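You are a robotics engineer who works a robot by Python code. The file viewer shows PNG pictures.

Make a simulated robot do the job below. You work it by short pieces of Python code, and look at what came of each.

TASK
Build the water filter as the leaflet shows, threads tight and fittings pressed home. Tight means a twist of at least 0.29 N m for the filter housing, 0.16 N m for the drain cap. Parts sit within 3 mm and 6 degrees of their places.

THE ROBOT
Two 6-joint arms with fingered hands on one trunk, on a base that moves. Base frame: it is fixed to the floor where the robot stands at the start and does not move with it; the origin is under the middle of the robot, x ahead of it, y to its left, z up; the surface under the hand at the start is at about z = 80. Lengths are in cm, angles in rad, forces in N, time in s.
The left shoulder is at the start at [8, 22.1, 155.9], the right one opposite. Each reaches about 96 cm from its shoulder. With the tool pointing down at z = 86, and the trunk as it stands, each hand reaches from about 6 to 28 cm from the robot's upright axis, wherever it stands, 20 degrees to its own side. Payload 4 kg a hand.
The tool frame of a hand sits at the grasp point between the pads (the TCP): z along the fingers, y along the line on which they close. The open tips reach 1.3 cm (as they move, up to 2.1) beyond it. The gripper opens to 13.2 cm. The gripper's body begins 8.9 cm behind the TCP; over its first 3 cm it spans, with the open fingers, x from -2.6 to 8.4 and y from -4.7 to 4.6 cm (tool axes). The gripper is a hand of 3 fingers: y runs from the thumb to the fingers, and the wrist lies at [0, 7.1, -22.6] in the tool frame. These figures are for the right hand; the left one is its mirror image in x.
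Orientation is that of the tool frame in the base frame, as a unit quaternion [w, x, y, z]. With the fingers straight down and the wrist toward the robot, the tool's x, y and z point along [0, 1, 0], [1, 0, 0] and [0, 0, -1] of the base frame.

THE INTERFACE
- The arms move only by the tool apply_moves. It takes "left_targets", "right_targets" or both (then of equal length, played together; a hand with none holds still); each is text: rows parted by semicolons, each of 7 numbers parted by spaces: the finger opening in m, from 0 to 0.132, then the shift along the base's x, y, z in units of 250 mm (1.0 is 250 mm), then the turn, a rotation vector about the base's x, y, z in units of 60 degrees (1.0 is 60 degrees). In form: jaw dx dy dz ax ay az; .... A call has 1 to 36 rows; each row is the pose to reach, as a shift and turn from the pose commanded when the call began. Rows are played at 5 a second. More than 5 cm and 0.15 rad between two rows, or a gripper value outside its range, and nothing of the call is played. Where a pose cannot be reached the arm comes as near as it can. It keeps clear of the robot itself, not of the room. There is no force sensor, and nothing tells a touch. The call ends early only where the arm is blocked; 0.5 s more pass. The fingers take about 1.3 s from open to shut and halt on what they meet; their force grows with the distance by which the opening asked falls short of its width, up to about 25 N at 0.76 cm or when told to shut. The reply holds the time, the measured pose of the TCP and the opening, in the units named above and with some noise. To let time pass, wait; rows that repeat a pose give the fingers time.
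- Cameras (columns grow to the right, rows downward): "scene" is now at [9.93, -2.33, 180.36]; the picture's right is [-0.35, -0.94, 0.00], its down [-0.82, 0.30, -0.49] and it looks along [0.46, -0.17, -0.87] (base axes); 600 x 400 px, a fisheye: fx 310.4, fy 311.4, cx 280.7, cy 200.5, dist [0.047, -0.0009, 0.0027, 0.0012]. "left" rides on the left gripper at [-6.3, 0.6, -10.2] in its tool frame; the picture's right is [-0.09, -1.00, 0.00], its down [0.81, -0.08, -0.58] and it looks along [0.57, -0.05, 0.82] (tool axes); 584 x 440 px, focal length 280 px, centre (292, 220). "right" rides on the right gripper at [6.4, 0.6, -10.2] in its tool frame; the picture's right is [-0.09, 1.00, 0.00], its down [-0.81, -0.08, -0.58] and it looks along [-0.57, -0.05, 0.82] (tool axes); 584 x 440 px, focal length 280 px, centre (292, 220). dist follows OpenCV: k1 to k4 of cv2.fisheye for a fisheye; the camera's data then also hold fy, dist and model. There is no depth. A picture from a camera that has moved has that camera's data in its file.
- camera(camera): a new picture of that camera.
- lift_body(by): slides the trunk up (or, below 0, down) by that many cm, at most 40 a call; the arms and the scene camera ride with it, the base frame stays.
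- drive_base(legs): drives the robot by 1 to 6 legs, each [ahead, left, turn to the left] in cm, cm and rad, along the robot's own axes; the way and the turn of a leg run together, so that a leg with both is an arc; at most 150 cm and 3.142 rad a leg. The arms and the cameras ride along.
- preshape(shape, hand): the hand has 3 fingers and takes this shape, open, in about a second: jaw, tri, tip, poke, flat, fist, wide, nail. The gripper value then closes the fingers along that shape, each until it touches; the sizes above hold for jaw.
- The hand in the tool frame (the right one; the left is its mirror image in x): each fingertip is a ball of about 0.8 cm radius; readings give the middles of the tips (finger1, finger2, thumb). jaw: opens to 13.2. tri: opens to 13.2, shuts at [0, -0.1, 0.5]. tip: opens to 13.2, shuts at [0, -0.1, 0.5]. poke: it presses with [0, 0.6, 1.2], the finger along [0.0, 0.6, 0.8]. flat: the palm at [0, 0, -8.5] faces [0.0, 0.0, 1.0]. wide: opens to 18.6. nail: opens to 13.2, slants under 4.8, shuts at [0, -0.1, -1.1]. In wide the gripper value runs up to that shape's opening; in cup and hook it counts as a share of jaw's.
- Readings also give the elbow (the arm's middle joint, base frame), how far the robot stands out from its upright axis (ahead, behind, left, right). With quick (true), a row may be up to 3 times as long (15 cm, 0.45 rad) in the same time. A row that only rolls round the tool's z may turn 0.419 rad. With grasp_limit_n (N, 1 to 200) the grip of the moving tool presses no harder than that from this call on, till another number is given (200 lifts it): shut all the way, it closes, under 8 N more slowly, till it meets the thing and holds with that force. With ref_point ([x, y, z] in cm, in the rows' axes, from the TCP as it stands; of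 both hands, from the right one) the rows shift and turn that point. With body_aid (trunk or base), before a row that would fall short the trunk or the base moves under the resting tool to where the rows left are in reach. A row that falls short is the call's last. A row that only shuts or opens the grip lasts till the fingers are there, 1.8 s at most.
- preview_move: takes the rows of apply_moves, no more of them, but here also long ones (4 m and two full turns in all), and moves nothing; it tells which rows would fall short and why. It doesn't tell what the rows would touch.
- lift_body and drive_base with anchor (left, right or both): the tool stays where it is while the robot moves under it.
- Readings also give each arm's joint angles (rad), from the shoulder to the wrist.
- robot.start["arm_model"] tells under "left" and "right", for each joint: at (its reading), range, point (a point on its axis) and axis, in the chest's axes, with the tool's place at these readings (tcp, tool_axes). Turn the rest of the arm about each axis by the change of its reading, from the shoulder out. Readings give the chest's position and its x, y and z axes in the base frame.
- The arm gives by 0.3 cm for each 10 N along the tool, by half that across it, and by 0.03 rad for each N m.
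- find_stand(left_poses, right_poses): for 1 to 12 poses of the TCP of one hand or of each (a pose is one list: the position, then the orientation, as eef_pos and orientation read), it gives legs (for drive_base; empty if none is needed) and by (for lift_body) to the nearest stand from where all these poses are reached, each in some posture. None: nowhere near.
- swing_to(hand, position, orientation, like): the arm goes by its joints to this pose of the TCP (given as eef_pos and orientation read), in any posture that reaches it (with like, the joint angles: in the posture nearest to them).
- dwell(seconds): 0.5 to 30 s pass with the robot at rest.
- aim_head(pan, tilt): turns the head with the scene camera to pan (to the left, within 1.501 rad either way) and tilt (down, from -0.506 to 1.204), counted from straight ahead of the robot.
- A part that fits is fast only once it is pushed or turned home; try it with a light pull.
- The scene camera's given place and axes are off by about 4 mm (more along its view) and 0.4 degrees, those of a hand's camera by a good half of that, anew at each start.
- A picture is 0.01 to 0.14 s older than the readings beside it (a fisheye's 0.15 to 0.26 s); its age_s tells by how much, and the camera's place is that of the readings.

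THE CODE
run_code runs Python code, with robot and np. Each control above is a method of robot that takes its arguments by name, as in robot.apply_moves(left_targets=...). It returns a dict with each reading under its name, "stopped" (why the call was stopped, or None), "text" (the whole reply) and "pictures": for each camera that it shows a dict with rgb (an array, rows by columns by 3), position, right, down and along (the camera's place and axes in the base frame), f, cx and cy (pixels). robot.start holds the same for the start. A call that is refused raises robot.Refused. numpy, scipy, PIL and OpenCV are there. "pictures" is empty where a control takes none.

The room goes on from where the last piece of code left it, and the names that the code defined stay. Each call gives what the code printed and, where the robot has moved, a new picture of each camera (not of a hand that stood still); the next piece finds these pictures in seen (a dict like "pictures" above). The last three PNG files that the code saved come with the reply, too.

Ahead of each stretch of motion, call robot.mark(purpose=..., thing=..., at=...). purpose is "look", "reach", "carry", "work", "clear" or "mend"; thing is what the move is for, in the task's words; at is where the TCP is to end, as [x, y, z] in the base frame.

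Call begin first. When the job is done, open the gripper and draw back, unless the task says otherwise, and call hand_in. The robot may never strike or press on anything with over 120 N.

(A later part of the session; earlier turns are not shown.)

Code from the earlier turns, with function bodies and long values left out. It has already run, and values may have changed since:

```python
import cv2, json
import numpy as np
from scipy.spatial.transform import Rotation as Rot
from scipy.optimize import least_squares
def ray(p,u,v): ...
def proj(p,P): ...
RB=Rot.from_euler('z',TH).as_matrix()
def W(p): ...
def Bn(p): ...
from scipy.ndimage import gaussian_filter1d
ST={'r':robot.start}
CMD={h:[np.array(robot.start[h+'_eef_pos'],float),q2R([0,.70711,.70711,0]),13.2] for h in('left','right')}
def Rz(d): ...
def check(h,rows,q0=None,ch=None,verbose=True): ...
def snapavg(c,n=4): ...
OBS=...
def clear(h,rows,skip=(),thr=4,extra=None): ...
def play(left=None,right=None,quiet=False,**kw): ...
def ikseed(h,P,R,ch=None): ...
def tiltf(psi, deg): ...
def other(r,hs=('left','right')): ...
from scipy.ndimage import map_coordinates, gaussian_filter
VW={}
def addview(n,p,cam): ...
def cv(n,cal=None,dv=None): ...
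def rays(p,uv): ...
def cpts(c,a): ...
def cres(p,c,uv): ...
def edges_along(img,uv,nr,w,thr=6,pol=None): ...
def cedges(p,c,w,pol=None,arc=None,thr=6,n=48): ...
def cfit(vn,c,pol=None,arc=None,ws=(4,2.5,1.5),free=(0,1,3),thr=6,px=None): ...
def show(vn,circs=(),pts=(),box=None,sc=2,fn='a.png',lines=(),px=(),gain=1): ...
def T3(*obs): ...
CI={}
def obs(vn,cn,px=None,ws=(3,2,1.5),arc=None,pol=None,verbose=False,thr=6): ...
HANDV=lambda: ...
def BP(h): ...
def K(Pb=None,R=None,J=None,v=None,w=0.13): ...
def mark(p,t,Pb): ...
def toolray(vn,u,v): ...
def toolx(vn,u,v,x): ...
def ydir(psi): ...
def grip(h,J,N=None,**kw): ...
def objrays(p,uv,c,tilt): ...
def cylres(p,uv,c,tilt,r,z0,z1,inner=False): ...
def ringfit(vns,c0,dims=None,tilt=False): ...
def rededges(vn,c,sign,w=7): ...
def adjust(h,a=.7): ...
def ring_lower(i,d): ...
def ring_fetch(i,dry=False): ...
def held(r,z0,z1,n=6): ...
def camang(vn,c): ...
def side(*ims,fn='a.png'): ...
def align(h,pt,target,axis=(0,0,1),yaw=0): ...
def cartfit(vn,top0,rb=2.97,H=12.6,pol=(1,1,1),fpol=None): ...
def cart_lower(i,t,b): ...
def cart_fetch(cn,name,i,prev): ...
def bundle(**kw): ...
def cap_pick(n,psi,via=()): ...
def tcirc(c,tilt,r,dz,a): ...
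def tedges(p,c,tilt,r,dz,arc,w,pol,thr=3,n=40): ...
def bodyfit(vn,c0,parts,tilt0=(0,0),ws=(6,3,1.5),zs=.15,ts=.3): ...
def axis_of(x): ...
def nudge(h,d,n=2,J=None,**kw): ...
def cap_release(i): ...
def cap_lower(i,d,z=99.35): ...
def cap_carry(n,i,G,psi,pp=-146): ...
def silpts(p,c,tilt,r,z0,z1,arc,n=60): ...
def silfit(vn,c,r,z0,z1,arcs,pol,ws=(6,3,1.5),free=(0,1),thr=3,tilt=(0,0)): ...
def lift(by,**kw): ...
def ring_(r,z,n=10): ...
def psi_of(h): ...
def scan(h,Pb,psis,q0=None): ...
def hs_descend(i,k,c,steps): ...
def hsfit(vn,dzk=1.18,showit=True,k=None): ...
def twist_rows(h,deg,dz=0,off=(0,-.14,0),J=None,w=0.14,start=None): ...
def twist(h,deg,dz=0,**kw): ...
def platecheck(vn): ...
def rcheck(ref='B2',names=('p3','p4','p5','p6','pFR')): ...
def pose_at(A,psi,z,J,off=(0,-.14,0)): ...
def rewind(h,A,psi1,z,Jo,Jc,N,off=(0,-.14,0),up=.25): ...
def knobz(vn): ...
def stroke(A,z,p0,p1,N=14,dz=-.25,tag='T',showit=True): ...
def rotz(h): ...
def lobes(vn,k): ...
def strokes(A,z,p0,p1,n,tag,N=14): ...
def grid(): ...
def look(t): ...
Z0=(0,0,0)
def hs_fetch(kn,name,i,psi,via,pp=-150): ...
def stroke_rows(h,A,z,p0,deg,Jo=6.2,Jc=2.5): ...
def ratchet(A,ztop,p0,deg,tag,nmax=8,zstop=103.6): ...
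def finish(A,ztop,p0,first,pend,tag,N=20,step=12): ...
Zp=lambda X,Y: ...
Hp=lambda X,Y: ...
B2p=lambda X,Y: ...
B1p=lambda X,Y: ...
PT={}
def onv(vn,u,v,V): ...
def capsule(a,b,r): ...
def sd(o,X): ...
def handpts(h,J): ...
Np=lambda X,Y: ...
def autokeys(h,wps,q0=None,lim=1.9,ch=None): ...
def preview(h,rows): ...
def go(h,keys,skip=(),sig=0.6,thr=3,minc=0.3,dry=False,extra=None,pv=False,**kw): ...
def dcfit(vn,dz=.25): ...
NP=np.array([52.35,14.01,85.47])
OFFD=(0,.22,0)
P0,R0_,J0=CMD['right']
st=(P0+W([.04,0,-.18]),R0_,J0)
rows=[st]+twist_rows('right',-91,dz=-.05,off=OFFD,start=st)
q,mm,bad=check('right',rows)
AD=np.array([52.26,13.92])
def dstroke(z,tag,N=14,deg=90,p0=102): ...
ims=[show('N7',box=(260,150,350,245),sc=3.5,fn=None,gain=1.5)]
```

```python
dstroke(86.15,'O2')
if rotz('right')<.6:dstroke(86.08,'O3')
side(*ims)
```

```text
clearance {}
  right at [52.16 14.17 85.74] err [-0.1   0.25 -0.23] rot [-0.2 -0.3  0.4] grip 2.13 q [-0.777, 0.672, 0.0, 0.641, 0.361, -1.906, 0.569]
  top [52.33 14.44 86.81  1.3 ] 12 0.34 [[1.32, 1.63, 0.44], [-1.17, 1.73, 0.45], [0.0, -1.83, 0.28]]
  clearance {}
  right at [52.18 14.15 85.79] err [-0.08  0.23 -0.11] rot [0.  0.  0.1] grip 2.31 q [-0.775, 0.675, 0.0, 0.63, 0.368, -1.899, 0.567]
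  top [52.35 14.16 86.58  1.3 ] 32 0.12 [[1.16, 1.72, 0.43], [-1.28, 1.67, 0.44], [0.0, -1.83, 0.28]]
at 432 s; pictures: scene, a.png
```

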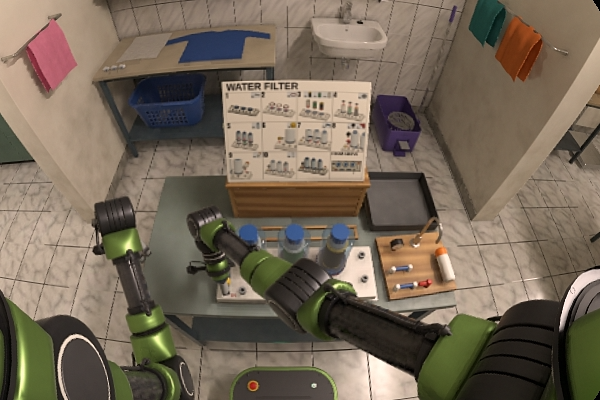

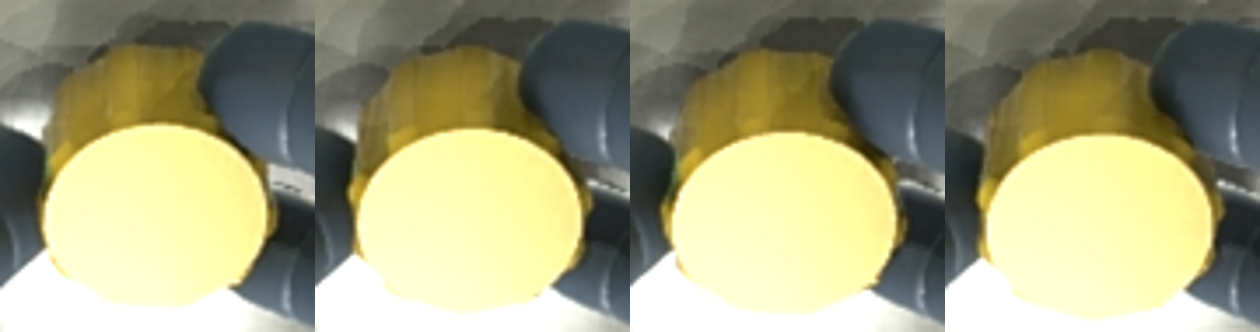

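```python
def ribphase(tag):
    P,R=VW[tag]['tool'];Pm=Bn(P);p=cv(tag)
    t,E,r=cfit(tag,np.r_[Pm[:2]+.15*ydir(12)[:2],Pm[2]+.7,1.30],ws=(5,2,1.5),free=(0,1,2),pol=(-1,-1,-1))
    a0=camang(tag,t);a=np.radians(np.linspace(a0-50,a0+22,37));rs=np.linspace(1.15,1.75,25)
    g=np.array([(lambda uv:map_coordinates(p['img'][...,0]-p['img'][...,2],uv.T[::-1],order=1))(proj(p,np.c_[t[0]+rs*np.cos(x),t[1]+rs*np.sin(x),np.full(25,t[2]-2.1)])) for x in a])
    rr=np.array([rs[0]+(np.clip(x/np.median(x[:4]),0,1).sum()-.5)*(rs[1]-rs[0]) for x in g]);A_=np.c_[np.ones(37),a-a.mean(),np.cos(10*a),np.sin(10*a)]
    w=np.linalg.lstsq(A_,rr,rcond=None)[0];return round(np.degrees(np.arctan2(w[3],w[2]))/10%36,1),round(np.hypot(w[2],w[3]),3),round(t[2],2)
print([ribphase(t) for t in('N7','O1','O2','O3')])
last=ribphase('O3')[0];ims=ims[-1:]
for i in range(4,8):
    dstroke(86.1-.04*(i-4),'O%d'%i);ph=ribphase('O%d'%i);d=(ph[0]-last)%36;last=ph[0];print('  phase',ph,'step',round(d,1))
    if abs(d-18)>6 or rotz('right')>.6:break
side(*ims)
```

```text
[(np.float64(14.0), np.float64(0.062), np.float64(86.75)), (np.float64(13.9), np.float64(0.063), np.float64(86.63)), (np.float64(13.1), np.float64(0.065), np.float64(86.57)), (np.float64(1.7), np.float64(0.016), np.float64(86.58))]
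  clearance {}
  right at [52.09 13.95 85.71] err [-0.17  0.03 -0.21] rot [-0.1 -0.2  0.2] grip 2.24 q [-0.777, 0.672, 0.0, 0.642, 0.365, -1.906, 0.571]
  top [52.3  14.05 86.48  1.3 ] 33 0.22 [[1.16, 1.72, 0.43], [-1.18, 1.82, 0.36], [-0.02, -1.69, 0.31]]
  phase (np.float64(8.9), np.float64(0.046), np.float64(86.48)) step 7.2
at 437 s; pictures: scene, a.png
```

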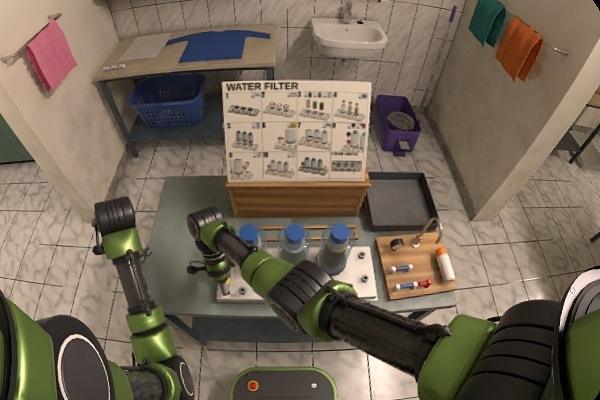

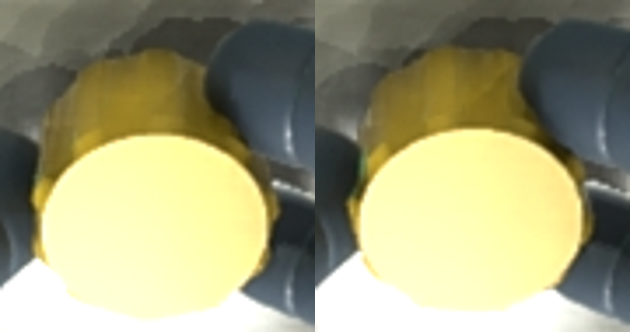

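```python
def ribphase(tag,psi=12):
    P,R=VW[tag]['tool'];Pm=Bn(P);p=cv(tag)
    t,E,r=cfit(tag,np.r_[Pm[:2]+.15*ydir(psi)[:2],Pm[2]+.7,1.30],ws=(5,2,1.5),free=(0,1,2),pol=(-1,-1,-1))
    a0=camang(tag,t);a=np.radians(np.linspace(a0-25,a0+65,46))
    g=np.mean([map_coordinates(p['img'][...,:2].sum(2),proj(p,np.c_[t[0]+1.37*np.cos(a),t[1]+1.37*np.sin(a),np.full(46,t[2]-dz)]).T[::-1],order=1) for dz in(.15,.25,.35)],0)
    x=a-a.mean();A_=np.c_[np.ones(46),x,x*x,np.cos(10*a),np.sin(10*a)];w=np.linalg.lstsq(A_,g,rcond=None)[0]
    return round(float(np.degrees(np.arctan2(w[4],w[3]))/10%36),1),round(float(np.hypot(w[3],w[4])),1),round(float(t[2]),2)
print([ribphase(t) for t in('N7','O1','O2','O3','O4')])
```

```text
[(6.1, 24.4, 86.75), (25.2, 23.7, 86.63), (4.8, 24.8, 86.57), (23.4, 25.1, 86.58), (5.3, 24.3, 86.48)]
at 437 s; pictures: none, as the robot has not moved
```

```python
last=ribphase('O4')[0];ims=ims[-1:]
for i in range(5,10):
    dstroke(86.1-.05*(i-5),'O%d'%i);ph=ribphase('O%d'%i);d=(ph[0]-last)%36;last=ph[0];print('  phase',ph,'step',round(d,1))
    if abs(d-18)>4 or rotz('right')>.6:break
side(*ims)
```

```text
clearance {}
  right at [52.09 13.93 85.68] err [-0.17  0.01 -0.24] rot [-0.1 -0.1  0.2] grip 2.16 q [-0.775, 0.672, 0.0, 0.637, 0.365, -1.904, 0.569]
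  top [52.45 13.98 86.45  1.3 ] 32 0.14 [[1.16, 1.72, 0.43], [-1.18, 1.82, 0.36], [-0.02, -1.69, 0.31]]
  phase (23.6, 22.4, 86.45) step 18.3
  clearance {}
  right at [52.11 13.94 85.68] err [-0.15  0.02 -0.19] rot [ 0.1 -0.1  0.4] grip 2.24 q [-0.775, 0.672, 0.0, 0.637, 0.365, -1.902, 0.565]
  top [52.36 14.06 86.47  1.3 ] 34 0.2 [[1.16, 1.72, 0.43], [-1.19, 1.72, 0.51], [0.08, -1.74, 0.28]]
  phase (3.4, 25.6, 86.47) step 15.8
  clearance {}
  right at [52.29 14.12 85.68] err [ 0.03  0.2  -0.14] rot [-0.1 -0.4  0.2] grip 2.28 q [-0.775, 0.672, 0.0, 0.635, 0.365, -1.899, 0.569]
  top [52.32 13.91 86.41  1.3 ] 32 0.15 [[1.16, 1.72, 0.43], [-1.19, 1.72, 0.51], [0.08, -1.74, 0.28]]
  phase (23.2, 22.6, 86.4) step 19.8
  clearance {}
  right at [52.13 14.01 85.53] err [-0.13  0.09 -0.24] rot [-0.  -0.3  0.3] grip 2.18 q [-0.777, 0.675, 0.0, 0.628, 0.363, -1.897, 0.565]
  top [52.29 14.12 86.34  1.3 ] 33 0.22 [[1.23, 1.6, 0.32], [-1.19, 1.72, 0.51], [0.03, -1.72, 0.3]]
  phase (4.0, 27.8, 86.34) step 16.8
  clearance {}
  right at [52.09 14.01 85.5 ] err [-0.17  0.09 -0.22] rot [ 0.2 -0.3  0.4] grip 1.91 q [-0.775, 0.672, 0.0, 0.634, 0.365, -1.897, 0.562]
  top [52.31 14.07 86.32  1.3 ] 33 0.21 [[1.23, 1.6, 0.32], [-1.19, 1.72, 0.51], [-0.02, -1.7, 0.36]]
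  phase (22.0, 24.0, 86.32) step 18.0
at 464 s; pictures: scene, right, a.png
```

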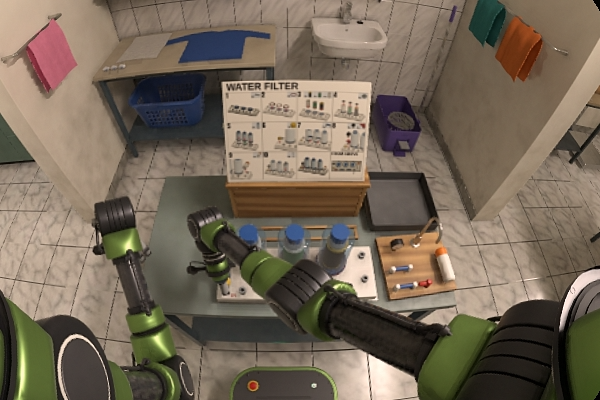

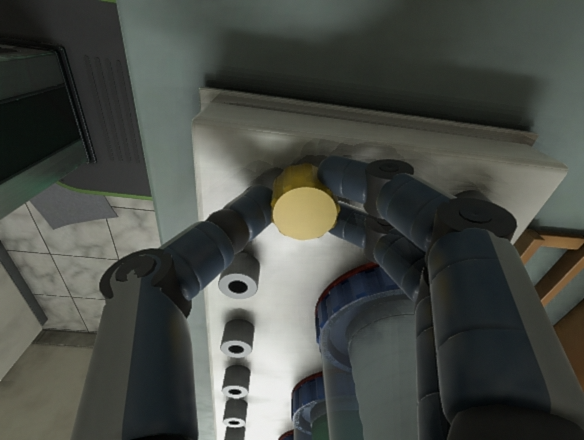

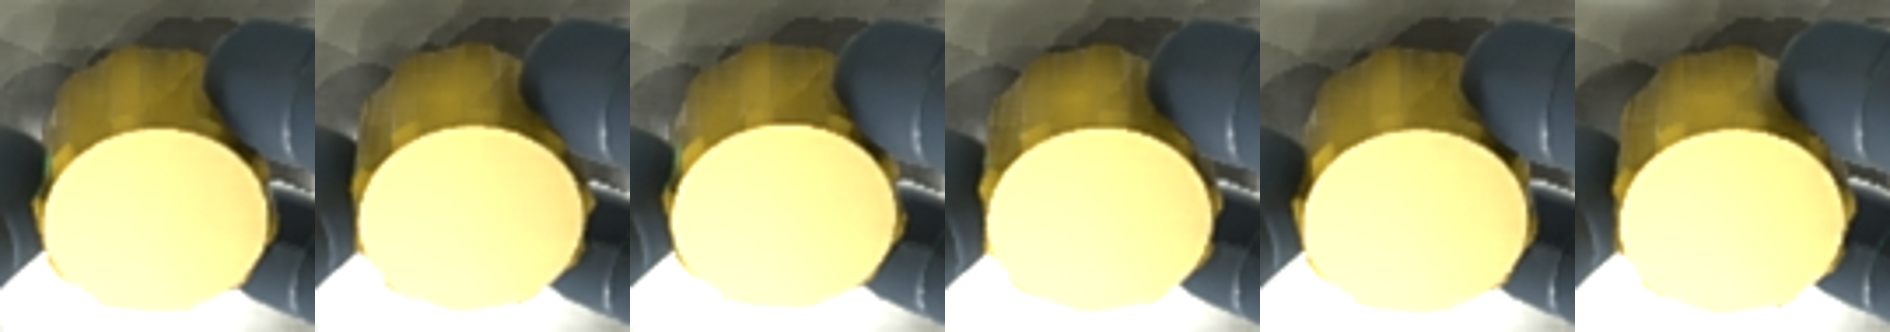

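```python
ims=[];p=72
rows=stroke_rows('right',AD,85.95,102,30,Jo=3.7,Jc=1.0);play(right=rows,grasp_limit_n=20)
def dlook(tag,p):
    addview(tag,snapavg('right'),'right');ims.append(show(tag,box=(260,150,350,245),sc=3.5,fn=None,gain=1.3));print('  ribs',ribphase(tag,p),'lag',round(rotz('right'),2))
dlook('Q0',p)
for i in range(1,3):
    twist('right',-14,off=Z0);p-=14;dlook('Q%d'%i,p)
side(*ims)
```

```text
right at [52.27 13.88 85.73] err [ 0.01 -0.04 -0.04] rot [0.1 0.  0.1] grip 1.91 q [-0.894, 0.716, 0.0, 0.553, -0.253, -1.918, -0.379]
  ribs (26.0, 20.8, 86.33) lag 0.12
  right at [52.24 13.92 85.72] err [-0.02  0.   -0.05] rot [0.  0.1 0.3] grip 1.91 q [-0.866, 0.761, 0.0, 0.468, -0.108, -1.918, -0.161]
  ribs (13.2, 28.1, 86.29) lag 0.35
  right at [52.11 13.95 85.57] err [-0.15  0.03 -0.2 ] rot [ 0.1 -0.   0.1] grip 1.91 q [-0.838, 0.761, 0.0, 0.466, 0.042, -1.92, 0.059]
  ribs (35.7, 31.3, 86.32) lag 0.07
at 471 s; pictures: scene, right, a.png
```

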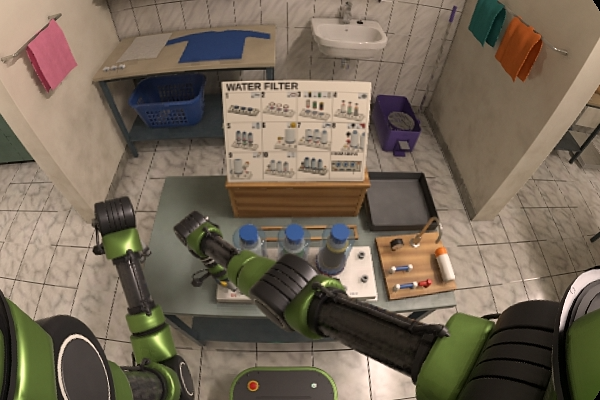

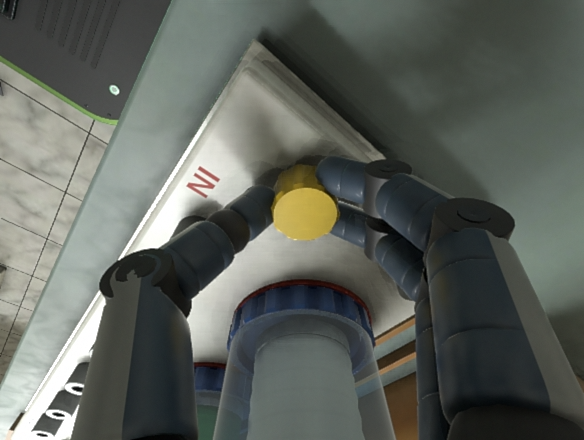

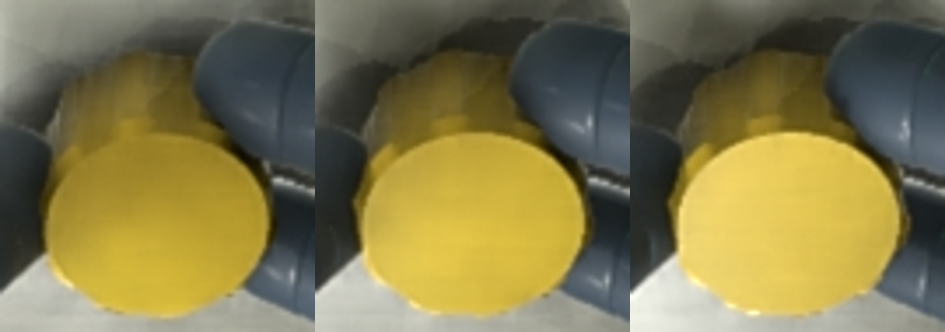

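```python
twist('right',-32,off=Z0);ims=[];dlook('Q3',12);last=ribphase('Q3')[0];print('step',(last-22.0)%36)
if abs((last-22.0)%36-18)<4:
  for i in range(10,14):
    dstroke(85.92,'O%d'%i,N=18);ph=ribphase('O%d'%i);d=(ph[0]-last)%36;last=ph[0];print('  phase',ph,'step',round(d,1))
    if abs(d-18)>4 or rotz('right')>.6:break
side(*ims)
```

```text
right at [52.13 14.17 85.62] err [-0.13  0.25 -0.15] rot [-0.   0.2  0.4] grip 1.91 q [-0.775, 0.682, 0.0, 0.614, 0.365, -1.895, 0.56]
  ribs (3.2, 29.4, 86.26) lag 0.37
step 17.2
  clearance {}
  right at [52.12 14.17 85.62] err [-0.14  0.25 -0.12] rot [0.  0.  0.7] grip 1.9 q [-0.777, 0.675, 0.0, 0.628, 0.361, -1.899, 0.56]
  top [52.17 14.04 86.34  1.3 ] 33 0.17 [[1.23, 1.6, 0.32], [-1.19, 1.72, 0.51], [0.01, -1.7, 0.29]]
  phase (26.9, 26.5, 86.34) step 23.7
at 478 s; pictures: scene, right, a.png
```

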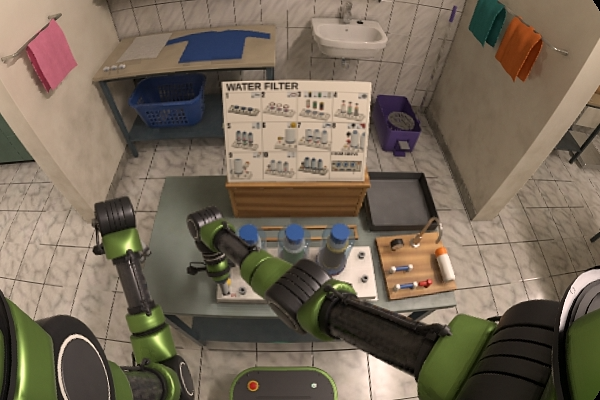

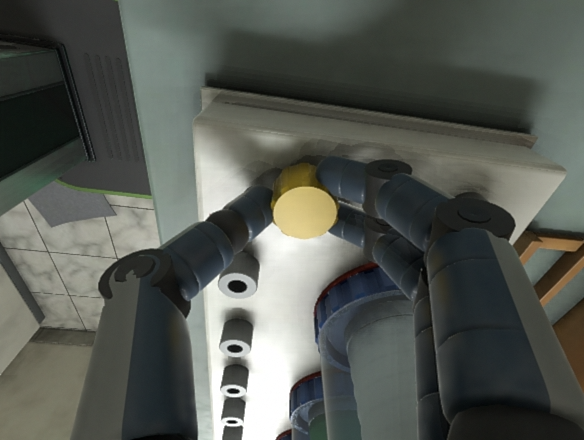

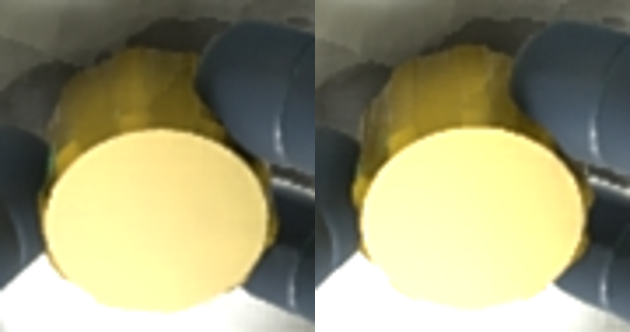

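```python
grip('right',1.0,N=22)
twist('right',-8,off=Z0);ims=ims[-1:];dlook('Q5',4);side(*ims)
```

```text
right at [52.11 14.16 85.62] err [-0.15  0.24 -0.12] rot [ 0.1 -0.1  0.7] grip 1.9 q [-0.777, 0.674, 0.0, 0.63, 0.361, -1.899, 0.56]
  right at [52.06 14.24 85.64] err [-0.2   0.32 -0.1 ] rot [0.4 0.  1.4] grip 1.86 q [-0.763, 0.646, 0.0, 0.684, 0.431, -1.878, 0.672]
  ribs (25.6, 21.7, 86.31) lag 1.45
at 479 s; pictures: scene, right, a.png
```

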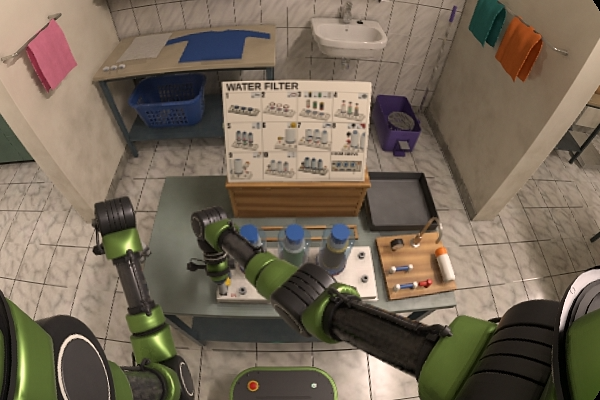

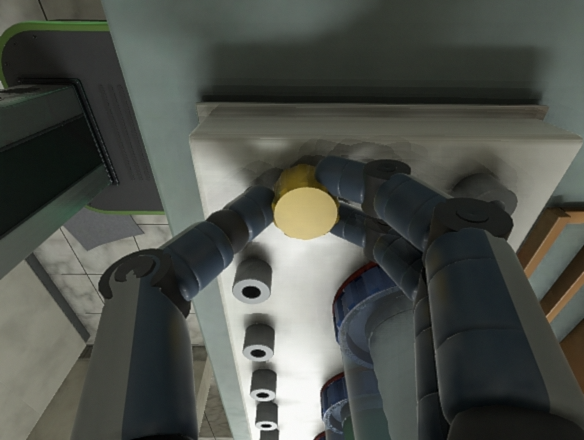

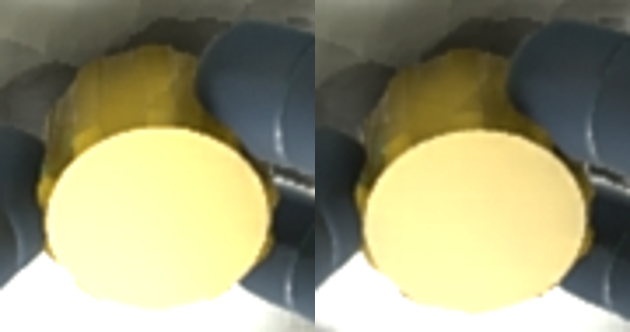

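```python
S=BP('right');mark('clear','drain cap',S+[0,0,4])
grip('right',3.7);print('lag after release',rotz('right'))
OBS['dcap']=('cyl',*NP[:2],1.4,84,86.1)
for n in('p1','p2','p3','p4','p5','p6','pBL','pBR','pFR'):OBS[n]=('cyl',*CI[n][:2],1.15,84,85.7)
for i in(1,2,3):OBS.pop('head%d'%i);OBS.pop('spig%d'%i)
OBS['gauge']=('box',(63.3,-42.5,82),(65.5,-38.1,88.8))
JA=(PT['jAr']+PT['jAl'])/2;JB=(PT['jBr']+PT['jBl'])/2;print(JA,JB,np.degrees(np.arctan2(*(PT['jAr']-PT['jAl'])[:2]*[1,-1])))
PIT=22
ks=[K(S+[-.3,.5,3.5],tiltf(12,4),3.7,2),K([49.5,14,92],tiltf(10,22)),K([48.5,-3,93],tiltf(4,28)),K([49,-24,92],tiltf(3,33),3),K([JA[0]-.5,JA[1]+1,90],tiltf(3,26),3),K([JA[0],JA[1],87.6],tiltf(3,PIT),3,2)]
rows=go('right',ks,dry=True,pv=True,skip=('plate','bench'))
for P_ in([JA[0],JA[1],84.4],[JB[0],JB[1],84.4],[49.5,-.3,88],[49.5,-12.3,88]):
    rr=[(W(P_),tiltf(3 if P_[1]<-30 else 0,PIT),3)];check('right',rr,q0=[0,.2,0,1.5,0,-1.7,0]);clear('right',rr,skip=('plate','bench','board'),thr=2)
```

```text
right at [52.2  13.84 85.64] err [-0.06 -0.08 -0.1 ] rot [ 0.1 -0.1  0.3] grip 3.74 q [-0.759, 0.641, 0.0, 0.689, 0.435, -1.878, 0.688]
lag after release 0.30025536137870357
[ 49.647 -41.637  85.072] [ 55.565 -41.256  85.01 ] 3.1964002125126605
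right 22 rows; margins [ 0.99  0.84  0.47  2.44 -0.02  2.23] err 0.0002 jump 0.20 bad [2, 3, 6, 7, 8, 9, 10] end q [ 0.48 -0.08  0.    1.78 -0.17 -1.97 -0.59]
  clearance {'H1': (1.1, 0, 17), 'H1k': (2.3, 0, 18), 'dcap': (0.6, 0, 8), 'pBL': (2.6, 0, 5), 'H2': (2.0, 9, 5), 'H3': (2.0, 13, 1), 'jA': (1.1, 21, 8)}
right 1 rows; margins [1.38 1.08 0.88 2.69 0.13 2.43] err 0.0000 jump 0.57 bad [] end q [ 0.48 -0.07  0.    1.69 -0.17 -1.88 -0.57]
  clearance {'jA': (0.5, 0, 8), 'jB': (1.8, 0, 4)}
right 1 rows; margins [1.46 1.22 1.03 2.72 0.13 2.51] err 0.0000 jump 0.49 bad [] end q [ 0.41  0.06  0.    1.53 -0.15 -1.88 -0.49]
  clearance {'jA': (-0.1, 0, 9), 'jB': (0.5, 0, 8)}
right 1 rows; margins [1.19 1.19 0.9  2.65 0.06 2.27] err 0.0000 jump 0.73 bad [] end q [-0.68  0.04  0.    1.67  0.21 -1.95  0.73]
  clearance {'p2': (1.9, 0, 8), 'p3': (1.8, 0, 8)}
right 1 rows; margins [1.47 1.03 0.73 2.73 0.   2.57] err 0.0000 jump 0.43 bad [] end q [-0.4  -0.12  0.    1.84  0.13 -2.01  0.43]
  clearance {'p4': (1.8, 0, 8), 'p5': (1.8, 0, 8)}
at 481 s; pictures: scene, right
```

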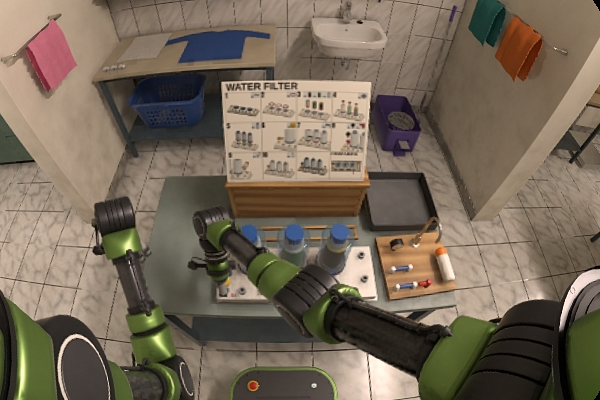

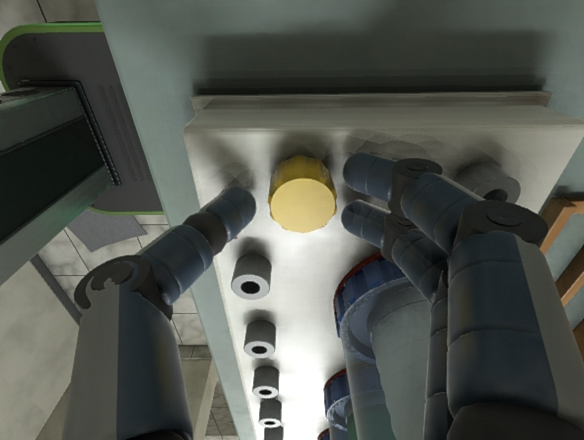

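```python
clear('right',[(CMD['right'][0]+[0,0,z],CMD['right'][1],3.7) for z in range(0,9)],skip=('plate','bench','dcap'))
lift(8)
adjust('right',.8);mark('reach','jumper tube',[JA[0],JA[1],84.4])
ks=[K([49.5,12,93.5],tiltf(6,14),3.2),K([48.5,-3,92.5],tiltf(4,22)),K([49,-24,92],tiltf(3,24),3),K([JA[0]-.5,JA[1]+1,90.5],tiltf(3,22),3),K([JA[0],JA[1],88],tiltf(3,PIT),3,2)]
go('right',ks,pv=True,skip=('plate','bench'))
addview('J1',snapavg('right'),'right');show('J1',pts=[PT[n] for n in('jAr','jAl','jBr','jBl','elbow')],box=(150,60,470,330),sc=4,gain=1.2)
```

```text
clearance {'H1': (0.8, 0, 17), 'H1k': (1.8, 0, 18), 'p1': (3.0, 0, 8), 'pBL': (2.3, 0, 5)}
stopped None {} base [7.39, -5.76, -0.363] chest [  9.29   -2.947 155.92 ]
  left at [ 54.14  36.28 110.42] err [ 0.03  0.26 -0.15] rot [ 0.1 -0.  -0. ] grip 3.88 q [0.34, -0.009, 0.0, 2.133, -0.387, -1.527, -2.618]
  right at [52.33 13.75 93.67] err [-0.06 -0.08 -0.1 ] rot [ 0.2 -0.1  0.5] grip 3.74 q [-0.757, 0.642, 0.0, 0.688, 0.433, -1.876, 0.686]
right 19 rows; margins [1.05 0.93 0.72 2.44 0.11 2.25] err 0.0002 jump 0.23 bad [] end q [ 0.48 -0.06  0.    1.54 -0.16 -1.75 -0.55]
  clearance {'H1': (0.6, 3, 6), 'H1k': (2.8, 3, 6), 'H2': (1.8, 7, 1), 'H3': (1.6, 10, 1), 'jA': (1.4, 18, 8)}
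  right at [ 49.41 -41.57  88.04] err [-0.24  0.06  0.04] rot [-0.2 -0.1 -0. ] grip 2.86 q [0.487, -0.077, 0.0, 1.564, -0.166, -1.752, -0.553]
at 488 s; pictures: scene, right, left, a.png
```

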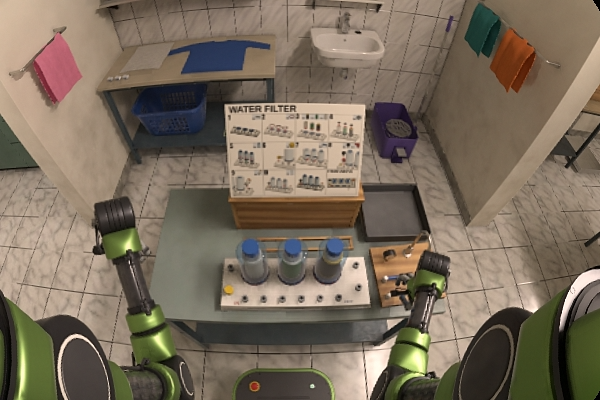

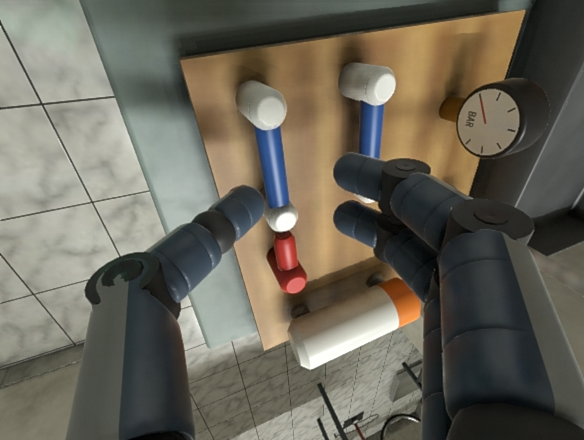

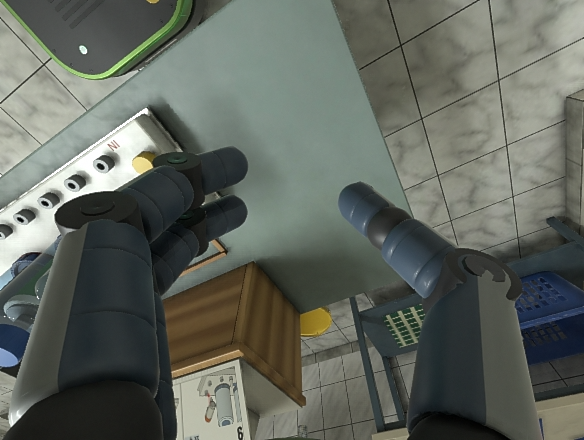

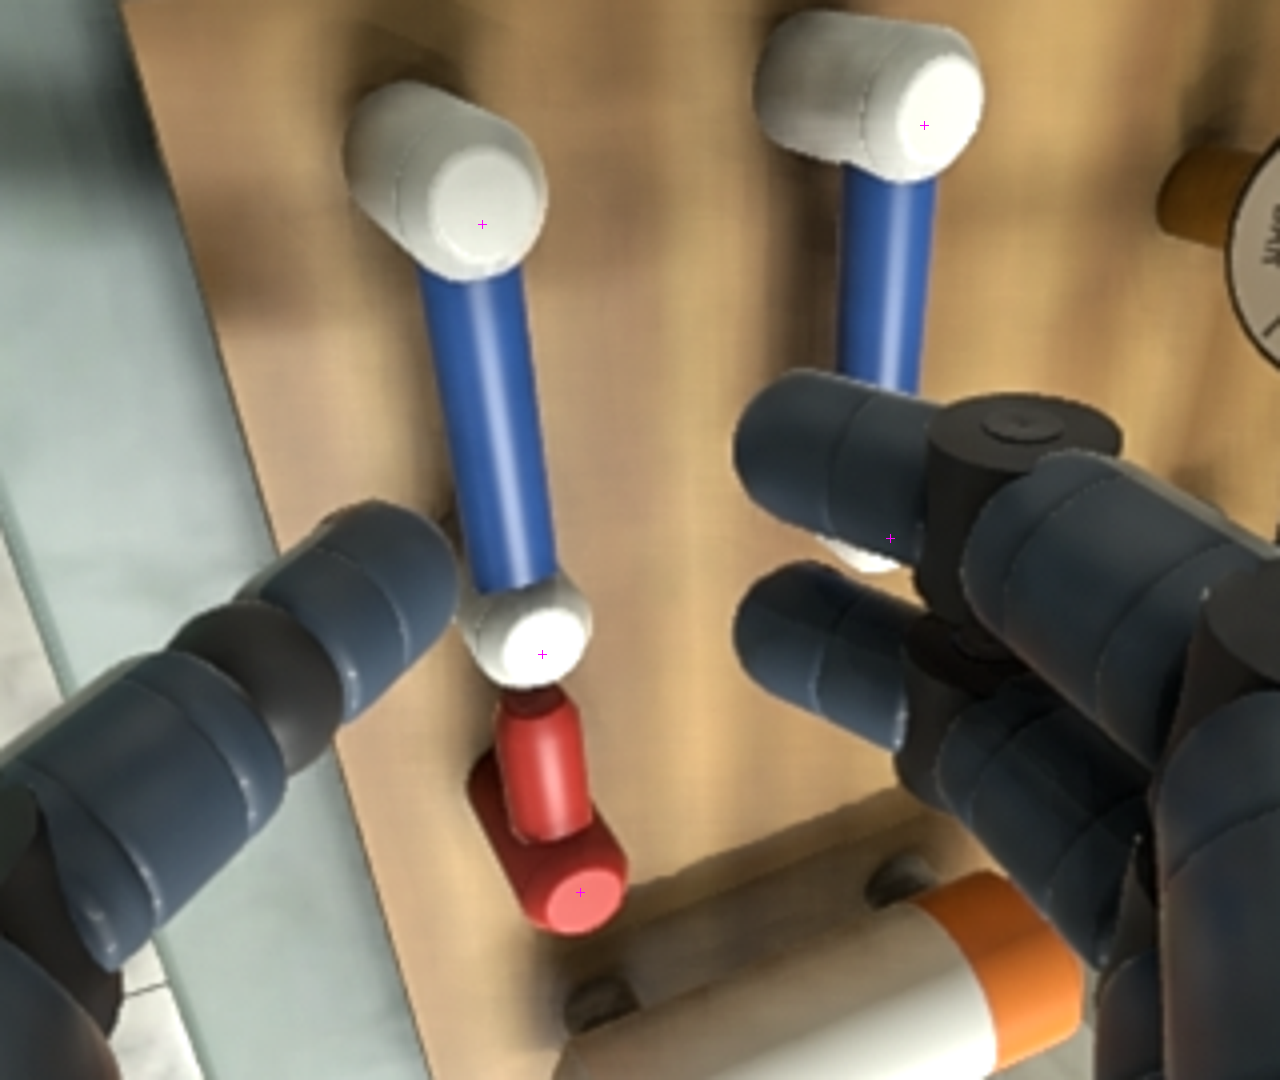

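```python
Jp=lambda X,Y:('J1',150+(X+.5)/4-.5,60+(Y+.5)/4-.5)
for n,o in dict(elbow=(B2p(887,217),B1p(780,277),Np(838,850),Jp(584,900)),jAr=(B2p(1066,254),B1p(908,302),Np(728,893),Jp(544,645)),jAl=(B2p(1282,302),B1p(1056,334),Np(614,940),Jp(486,205)),jBl=(B2p(1211,514),Hp(1191,452),Np(502,878),Jp(938,103))).items():
    X,e=T3(*o);PT[n]=X;print(n,X,np.round(e,1).tolist())
def onplane(o_,a,b):
    o,d=ray(cv(o_[0]),*o_[1:]);n=np.cross(b-a,[0,0,1.]);return o+d*((a-o)@n)/(d@n)
print('tube B',onplane(Np(555,833),PT['jBl'],PT['jBr']),onplane(Hp(1080,484),PT['jBl'],PT['jBr']),'A',onplane(Np(665,899),PT['jAl'],PT['jAr']))
print('elbow arm',onplane(Np(785,846),PT['elbow'],PT['elbow']+[-.05,1,0]),onplane(Np(759,857),PT['elbow'],PT['elbow']+[-.05,1,0]))
for n,px in(('jAl',(486,205)),('jAr',(544,645))):
    c,E,r=cfit('J1',np.r_[PT[n],.58],pol=(-1,-1,-1),px=Jp(*px)[1:],thr=1.5,ws=(2,1.5));print(n,c,len(E),r)
    c2,E=silfit('J1',c[:3],.85,-2.6,-.45,[(60,175),(-175,-60)] if n=='jAr' else [(-150,150)],(-.3,-.6,-1),free=(0,1),ws=(3,2,1.5))
```

```text
elbow [ 50.134 -49.535  85.31 ] [[-0.1, -0.1], [-0.1, 0.7], [0.6, 0.5], [-0.4, -0.9]]
jAr [ 49.828 -44.595  85.039] [[0.6, 0.1], [0.1, 0.7], [0.6, -0.9], [-0.5, 1.3]]
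jAl [ 49.5   -38.575  84.974] [[0.5, 0.3], [0.5, 0.7], [0.2, -0.9], [-1.2, 2.9]]
jBl [ 55.426 -38.169  85.033] [[0.7, 1.0], [0.4, -0.3], [0.0, -0.1], [-2.4, 4.0]]
tube B [ 55.555 -40.749  84.218] [ 55.564 -40.92   85.038] A [ 49.646 -41.256  84.24 ]
elbow arm [ 50.021 -47.276  84.245] [ 49.96  -46.062  84.235]
jAl [ 49.521 -38.475  84.974   0.624] 33 0.21081378658904837
 sil J1 [ 49.46 -38.53  84.97] 54 med 0.33
jAr [ 49.868 -44.552  85.039   0.625] 43 0.21773437591745856
 sil J1 [ 49.89 -44.69  85.04] 45 med 0.26
at 488 s; pictures: none, as the robot has not moved
```

```python
adjust('right',.8)
def grasp_pose(Cb,psi,pit,dz=.38):
    R=tiltf(psi,pit);return np.array(Cb)-(RB.T@R)[:,2]*dz,R
JAc=np.array([49.68,-41.56,84.24]);G,RG=grasp_pose(JAc,3.4,PIT)
go('right',[K(G+[-.2,0,1.6],RG,2.8,1.5),K(G,RG,2.8,.8)],skip=('jA','board','bench'))
addview('J2',snapavg('right'),'right')
grip('right',0.0,N=20);print(ST['r']['right_fingertips'])
addview('J3',snapavg('right'),'right')
if .5<ST['r']['right_grip_width']<1.4:
    mark('carry','jumper tube',[49.4,-.3,88.1])
    go('right',[K(G+[0,0,2.2],RG,None,.7),K(G+[0,0,4],RG,None,1.5)],skip=('jA','board','bench'))
    addview('J4',snapavg('right'),'right')
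side(*[show(v,box=(230,90,380,300),sc=3.5,fn=None,gain=1.2) for v in('J2','J3','J4') if v in VW])
```

```text
right 6 rows; margins [1.38 1.09 1.02 2.7  0.26 2.45] err 0.0001 jump 0.03 bad [] end q [ 0.48 -0.04  0.    1.42 -0.16 -1.65 -0.54]
  clearance {'jB': (2.0, 5, 4), 'elb': (2.9, 5, 4)}
  right at [ 49.66 -41.55  84.48] err [ 0.12  0.02 -0.11] rot [-0.1 -0.  -0. ] grip 2.7 q [0.48, -0.051, 0.0, 1.433, -0.164, -1.649, -0.539]
  right at [ 49.6  -41.53  84.47] err [ 0.06  0.04 -0.12] rot [-0.1  0.1  0.1] grip 0.9 q [0.48, -0.049, 0.0, 1.431, -0.164, -1.649, -0.538]
[[1.21, 1.21, 0.5], [-1.17, 1.29, 0.47], [0.07, -1.25, 0.3]]
right 7 rows; margins [1.39 1.09 1.   2.7  0.24 2.44] err 0.0002 jump 0.03 bad [] end q [ 0.48 -0.07  0.    1.57 -0.17 -1.77 -0.56]
  clearance {'elb': (2.4, 1, 4)}
  right at [ 49.74 -41.66  88.48] err [ 0.2  -0.1  -0.11] rot [-0.1 -0.  -0. ] grip 0.96 q [0.482, -0.072, 0.0, 1.571, -0.168, -1.763, -0.56]
at 493 s; pictures: scene, right, a.png
```

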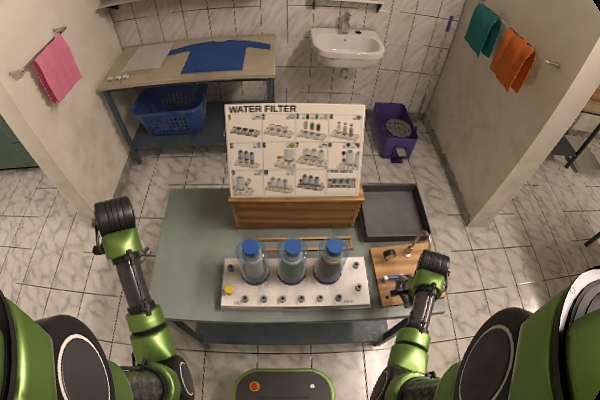

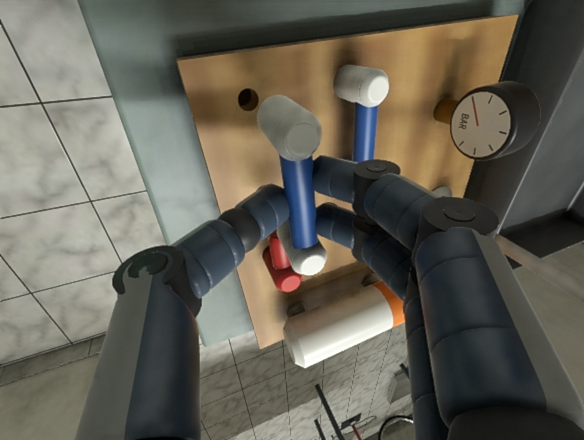

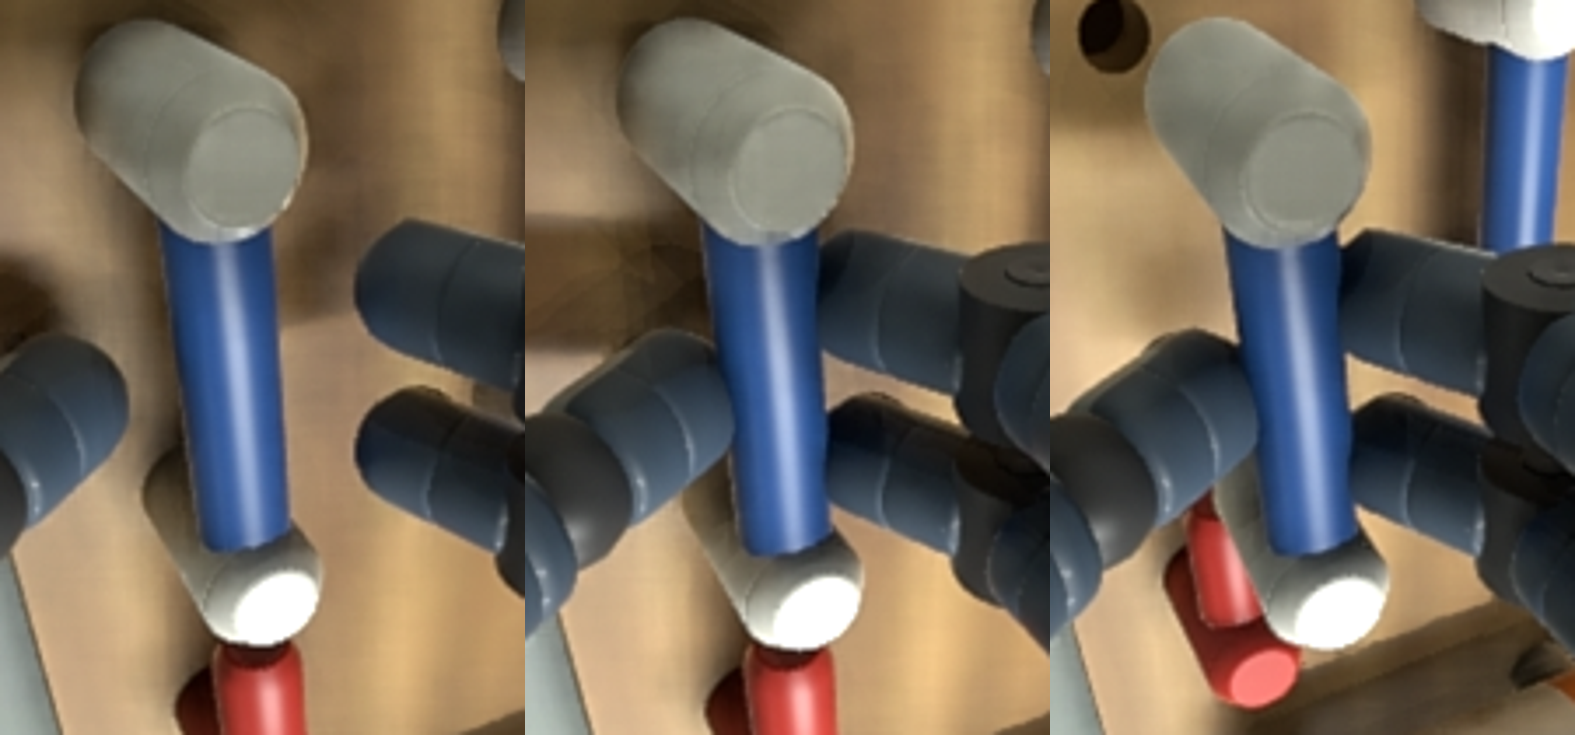

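```python
from scipy.spatial import ConvexHull
from matplotlib.path import Path as MPath
```

```text
Traceback (most recent call last):
  File "code119", line 3, in <module>
    from matplotlib.path import Path as MPath
ModuleNotFoundError: No module named 'matplotlib'
at 493 s; pictures: none, as the robot has not moved
```

```python
from scipy.spatial import ConvexHull
def rev(base,axis,prof,n=48):
    """convex body of revolution: prof = [(height along axis, radius),...]"""
    a=np.array(axis,float);e1=np.cross(a,[1,0,0] if abs(a[0])<.9 else [0,1,0]);e1/=np.linalg.norm(e1);e2=np.cross(a,e1);t=np.linspace(0,2*np.pi,n,endpoint=False)
    return np.concatenate([np.array(base)+a*h+r*(np.outer(np.cos(t),e1)+np.outer(np.sin(t),e2)) for h,r in prof])
def fingermask(vn,grow=2.5):
    v=VW[vn];p=cv(vn);P,R=v['tool'];m=np.zeros((440,584),np.uint8)
    for tip in v['tips']:
        x,y,z=tip;sg=np.sign(y) if abs(y)>.2 else 1;ay=abs(y);yd=np.interp(ay,[.8,2.65,6.2,7.5],[2.9,4.2,6.67,7.6]);y2=np.interp(ay,[.8,2.65,6.2,7.5],[4.5,5.1,6.1,6.5])
        ch=np.array([(x,y,z,.85),(x,sg*yd,-1.6,1.05),(x,sg*y2,-4.9,1.3),(x,sg*4.4,-6.5,1.4)])
        for a,b in zip(ch[:-1],ch[1:]):
            for s in np.linspace(a,b,8):
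                X=Bn(P+R@s[:3]);uv=proj(p,X);d=(X-p['position'])@p['along']
                if d>1:cv2.circle(m,(int(round(uv[0])),int(round(uv[1]))),int(s[3]*p['f']/d*1.05+grow),1,-1)
    return m
_addview=addview
def addview(n,p,cam):
    v=_addview(n,p,cam)
    if cam!='scene':v['tips']=ST['r'][cam+'_fingertips']
    return v
VW['J2']['tips']=[[1.2,2.2,.48],[-1.2,2.2,.48],[0,-2.25,.35]];VW['J3']['tips']=VW['J4']['tips']=ST['r']['right_fingertips'];VW['J1']['tips']=VW['J2']['tips']
def contour(p,prims,R,t,mask,step=1.5):
    hs=[]
    for pr in prims:
        uv=proj(p,pr@R.T+t);h=ConvexHull(uv);hs.append((uv,h))
    Xs=[];Ns=[];Us=[]
    for i,(pr,(uv,h)) in enumerate(zip(prims,hs)):
        v=np.r_[h.vertices,h.vertices[0]];L=np.r_[0,np.cumsum(np.linalg.norm(np.diff(uv[v],axis=0),axis=1))];s=np.arange(0,L[-1],step)
        k=np.clip(np.searchsorted(L,s,side='right')-1,0,len(v)-2);a=((s-L[k])/(L[k+1]-L[k]+1e-9))[:,None]
        X=pr[v[k]]*(1-a)+pr[v[k+1]]*a;tg=uv[v[k+1]]-uv[v[k]];N=np.c_[tg[:,1],-tg[:,0]];N/=np.linalg.norm(N,axis=1)[:,None]+1e-12;U=proj(p,X@R.T+t)
        ok=(U[:,0]>8)&(U[:,0]<575)&(U[:,1]>8)&(U[:,1]<431)
        for j,(_,h2) in enumerate(hs):
            if j!=i:ok&=(U@h2.equations[:,:2].T+h2.equations[:,2]).max(1)>2
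        if mask is not None:ok&=mask[np.clip(U[:,1].round().astype(int),0,439),np.clip(U[:,0].round().astype(int),0,583)]==0
        Xs.append(X[ok]);Ns.append(N[ok]);Us.append(U[ok])
    return np.concatenate(Xs),np.concatenate(Ns),np.concatenate(Us)
def offsets(img,U,N,w,thr=4):
    ts=np.arange(-w-1.5,w+1.51,.25);pts=U[:,None]+N[:,None]*ts[None,:,None]
    pr=np.stack([map_coordinates(img[...,k],[pts[...,1],pts[...,0]],order=1,mode='nearest') for k in range(3)],-1)
    m=np.linalg.norm(gaussian_filter1d(pr,2.4,axis=1,order=1,mode='nearest')*4,axis=2)[:,5:-5];t=ts[5:-5];k=m.argmax(1)
    ok=(k>0)&(k<len(t)-1)&(m.max(1)>thr);k=np.clip(k,1,len(t)-2);i=np.arange(len(k));a,b,c=m[i,k-1],m[i,k],m[i,k+1]
    return t[k]+.25*np.clip(.5*(a-c)/(a-2*b+c-1e-9),-1,1),ok
def track(vns,prims,R0,t0,ws=(7,5,3,2,1.5),st=.5,sr=.15,verbose=True,usemask=True):
    vns=[vns] if isinstance(vns,str) else vns;x=np.zeros(6);t0=np.array(t0,float)
    pose=lambda x:(Rot.from_rotvec(x[3:]).as_matrix()@R0,t0+x[:3])
    V=[(cv(v),fingermask(v) if usemask and 'tips' in VW[v] else None) for v in vns];sg=np.r_[np.ones(3)*st,np.ones(3)*sr]
    for w in ws:
        D=[]
        for p,m in V:
            X,N,U=contour(p,prims,*pose(x),m);o,ok=offsets(p['img'],U,N,w);D.append((p,X[ok],N[ok],(U+N*o[:,None])[ok]))
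        def f(x):
            R,t=pose(x);return np.concatenate([((proj(p,X@R.T+t)-E)*N).sum(1) for p,X,N,E in D])
        def g(x):
            r=f(x);s=max(.4,w/4);return np.r_[np.sign(r)*s*np.sqrt(np.log1p((r/s)**2)),x/sg]
        x=least_squares(g,x).x
    R,t=pose(x);r=f(x)
    if verbose:print(vns,'t',np.round(t,2),'rot',np.round(np.degrees(Rot.from_matrix(R).as_rotvec()),1),'n',len(r),'med %.2f mean %.2f'%(np.median(np.abs(r)),np.median(r)))
    return R,t
def showobj(vn,prims,R,t,box,sc,fn='a.png',pts=(),circs=(),gain=1.2):
    U=contour(cv(vn),prims,R,t,fingermask(vn) if 'tips' in VW[vn] else None,2.5)[2];return show(vn,circs,pts,box,sc,fn,px=[U],gain=gain)
def jumper(r=.85,zb=-2.1,zt=.78,rt=.58,ch=.25):
    el=[(zb,r-ch),(zb+ch,r),(zt-.4,r),(zt,.62)]
    return [rev((0,s*3,0),(0,0,1),el) for s in(1,-1)]+[rev((0,0,0),(0,1,0),[(-2.3,rt),(2.3,rt)])]
JM=jumper();Rj,tj=track('J2',JM,Rz(3.4),JAc);R1_,t1_=track('J1',JM,Rz(3.4),JAc)
print('hole',cfit('J4',[49.5,-38.55,82.15,.55],pol=(1,1,1),px=(247.5,99),ws=(3,2,1.5))[::2])
side(showobj('J2',JM,Rj,tj,(240,85,335,285),5,None),showobj('J1',JM,R1_,t1_,(225,70,320,270),5,None))
```

```text
['J2'] t [ 49.53 -41.39  84.61] rot [1.6 1.5 4. ] n 253 med 0.22 mean -0.08
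['J1'] t [ 49.48 -41.29  84.82] rot [3.  1.9 3.9] n 204 med 0.28 mean -0.16
hole (array([ 49.545, -38.356,  82.15 ,   0.562]), np.float64(0.10867117249577515))
at 493 s; pictures: a.png
```

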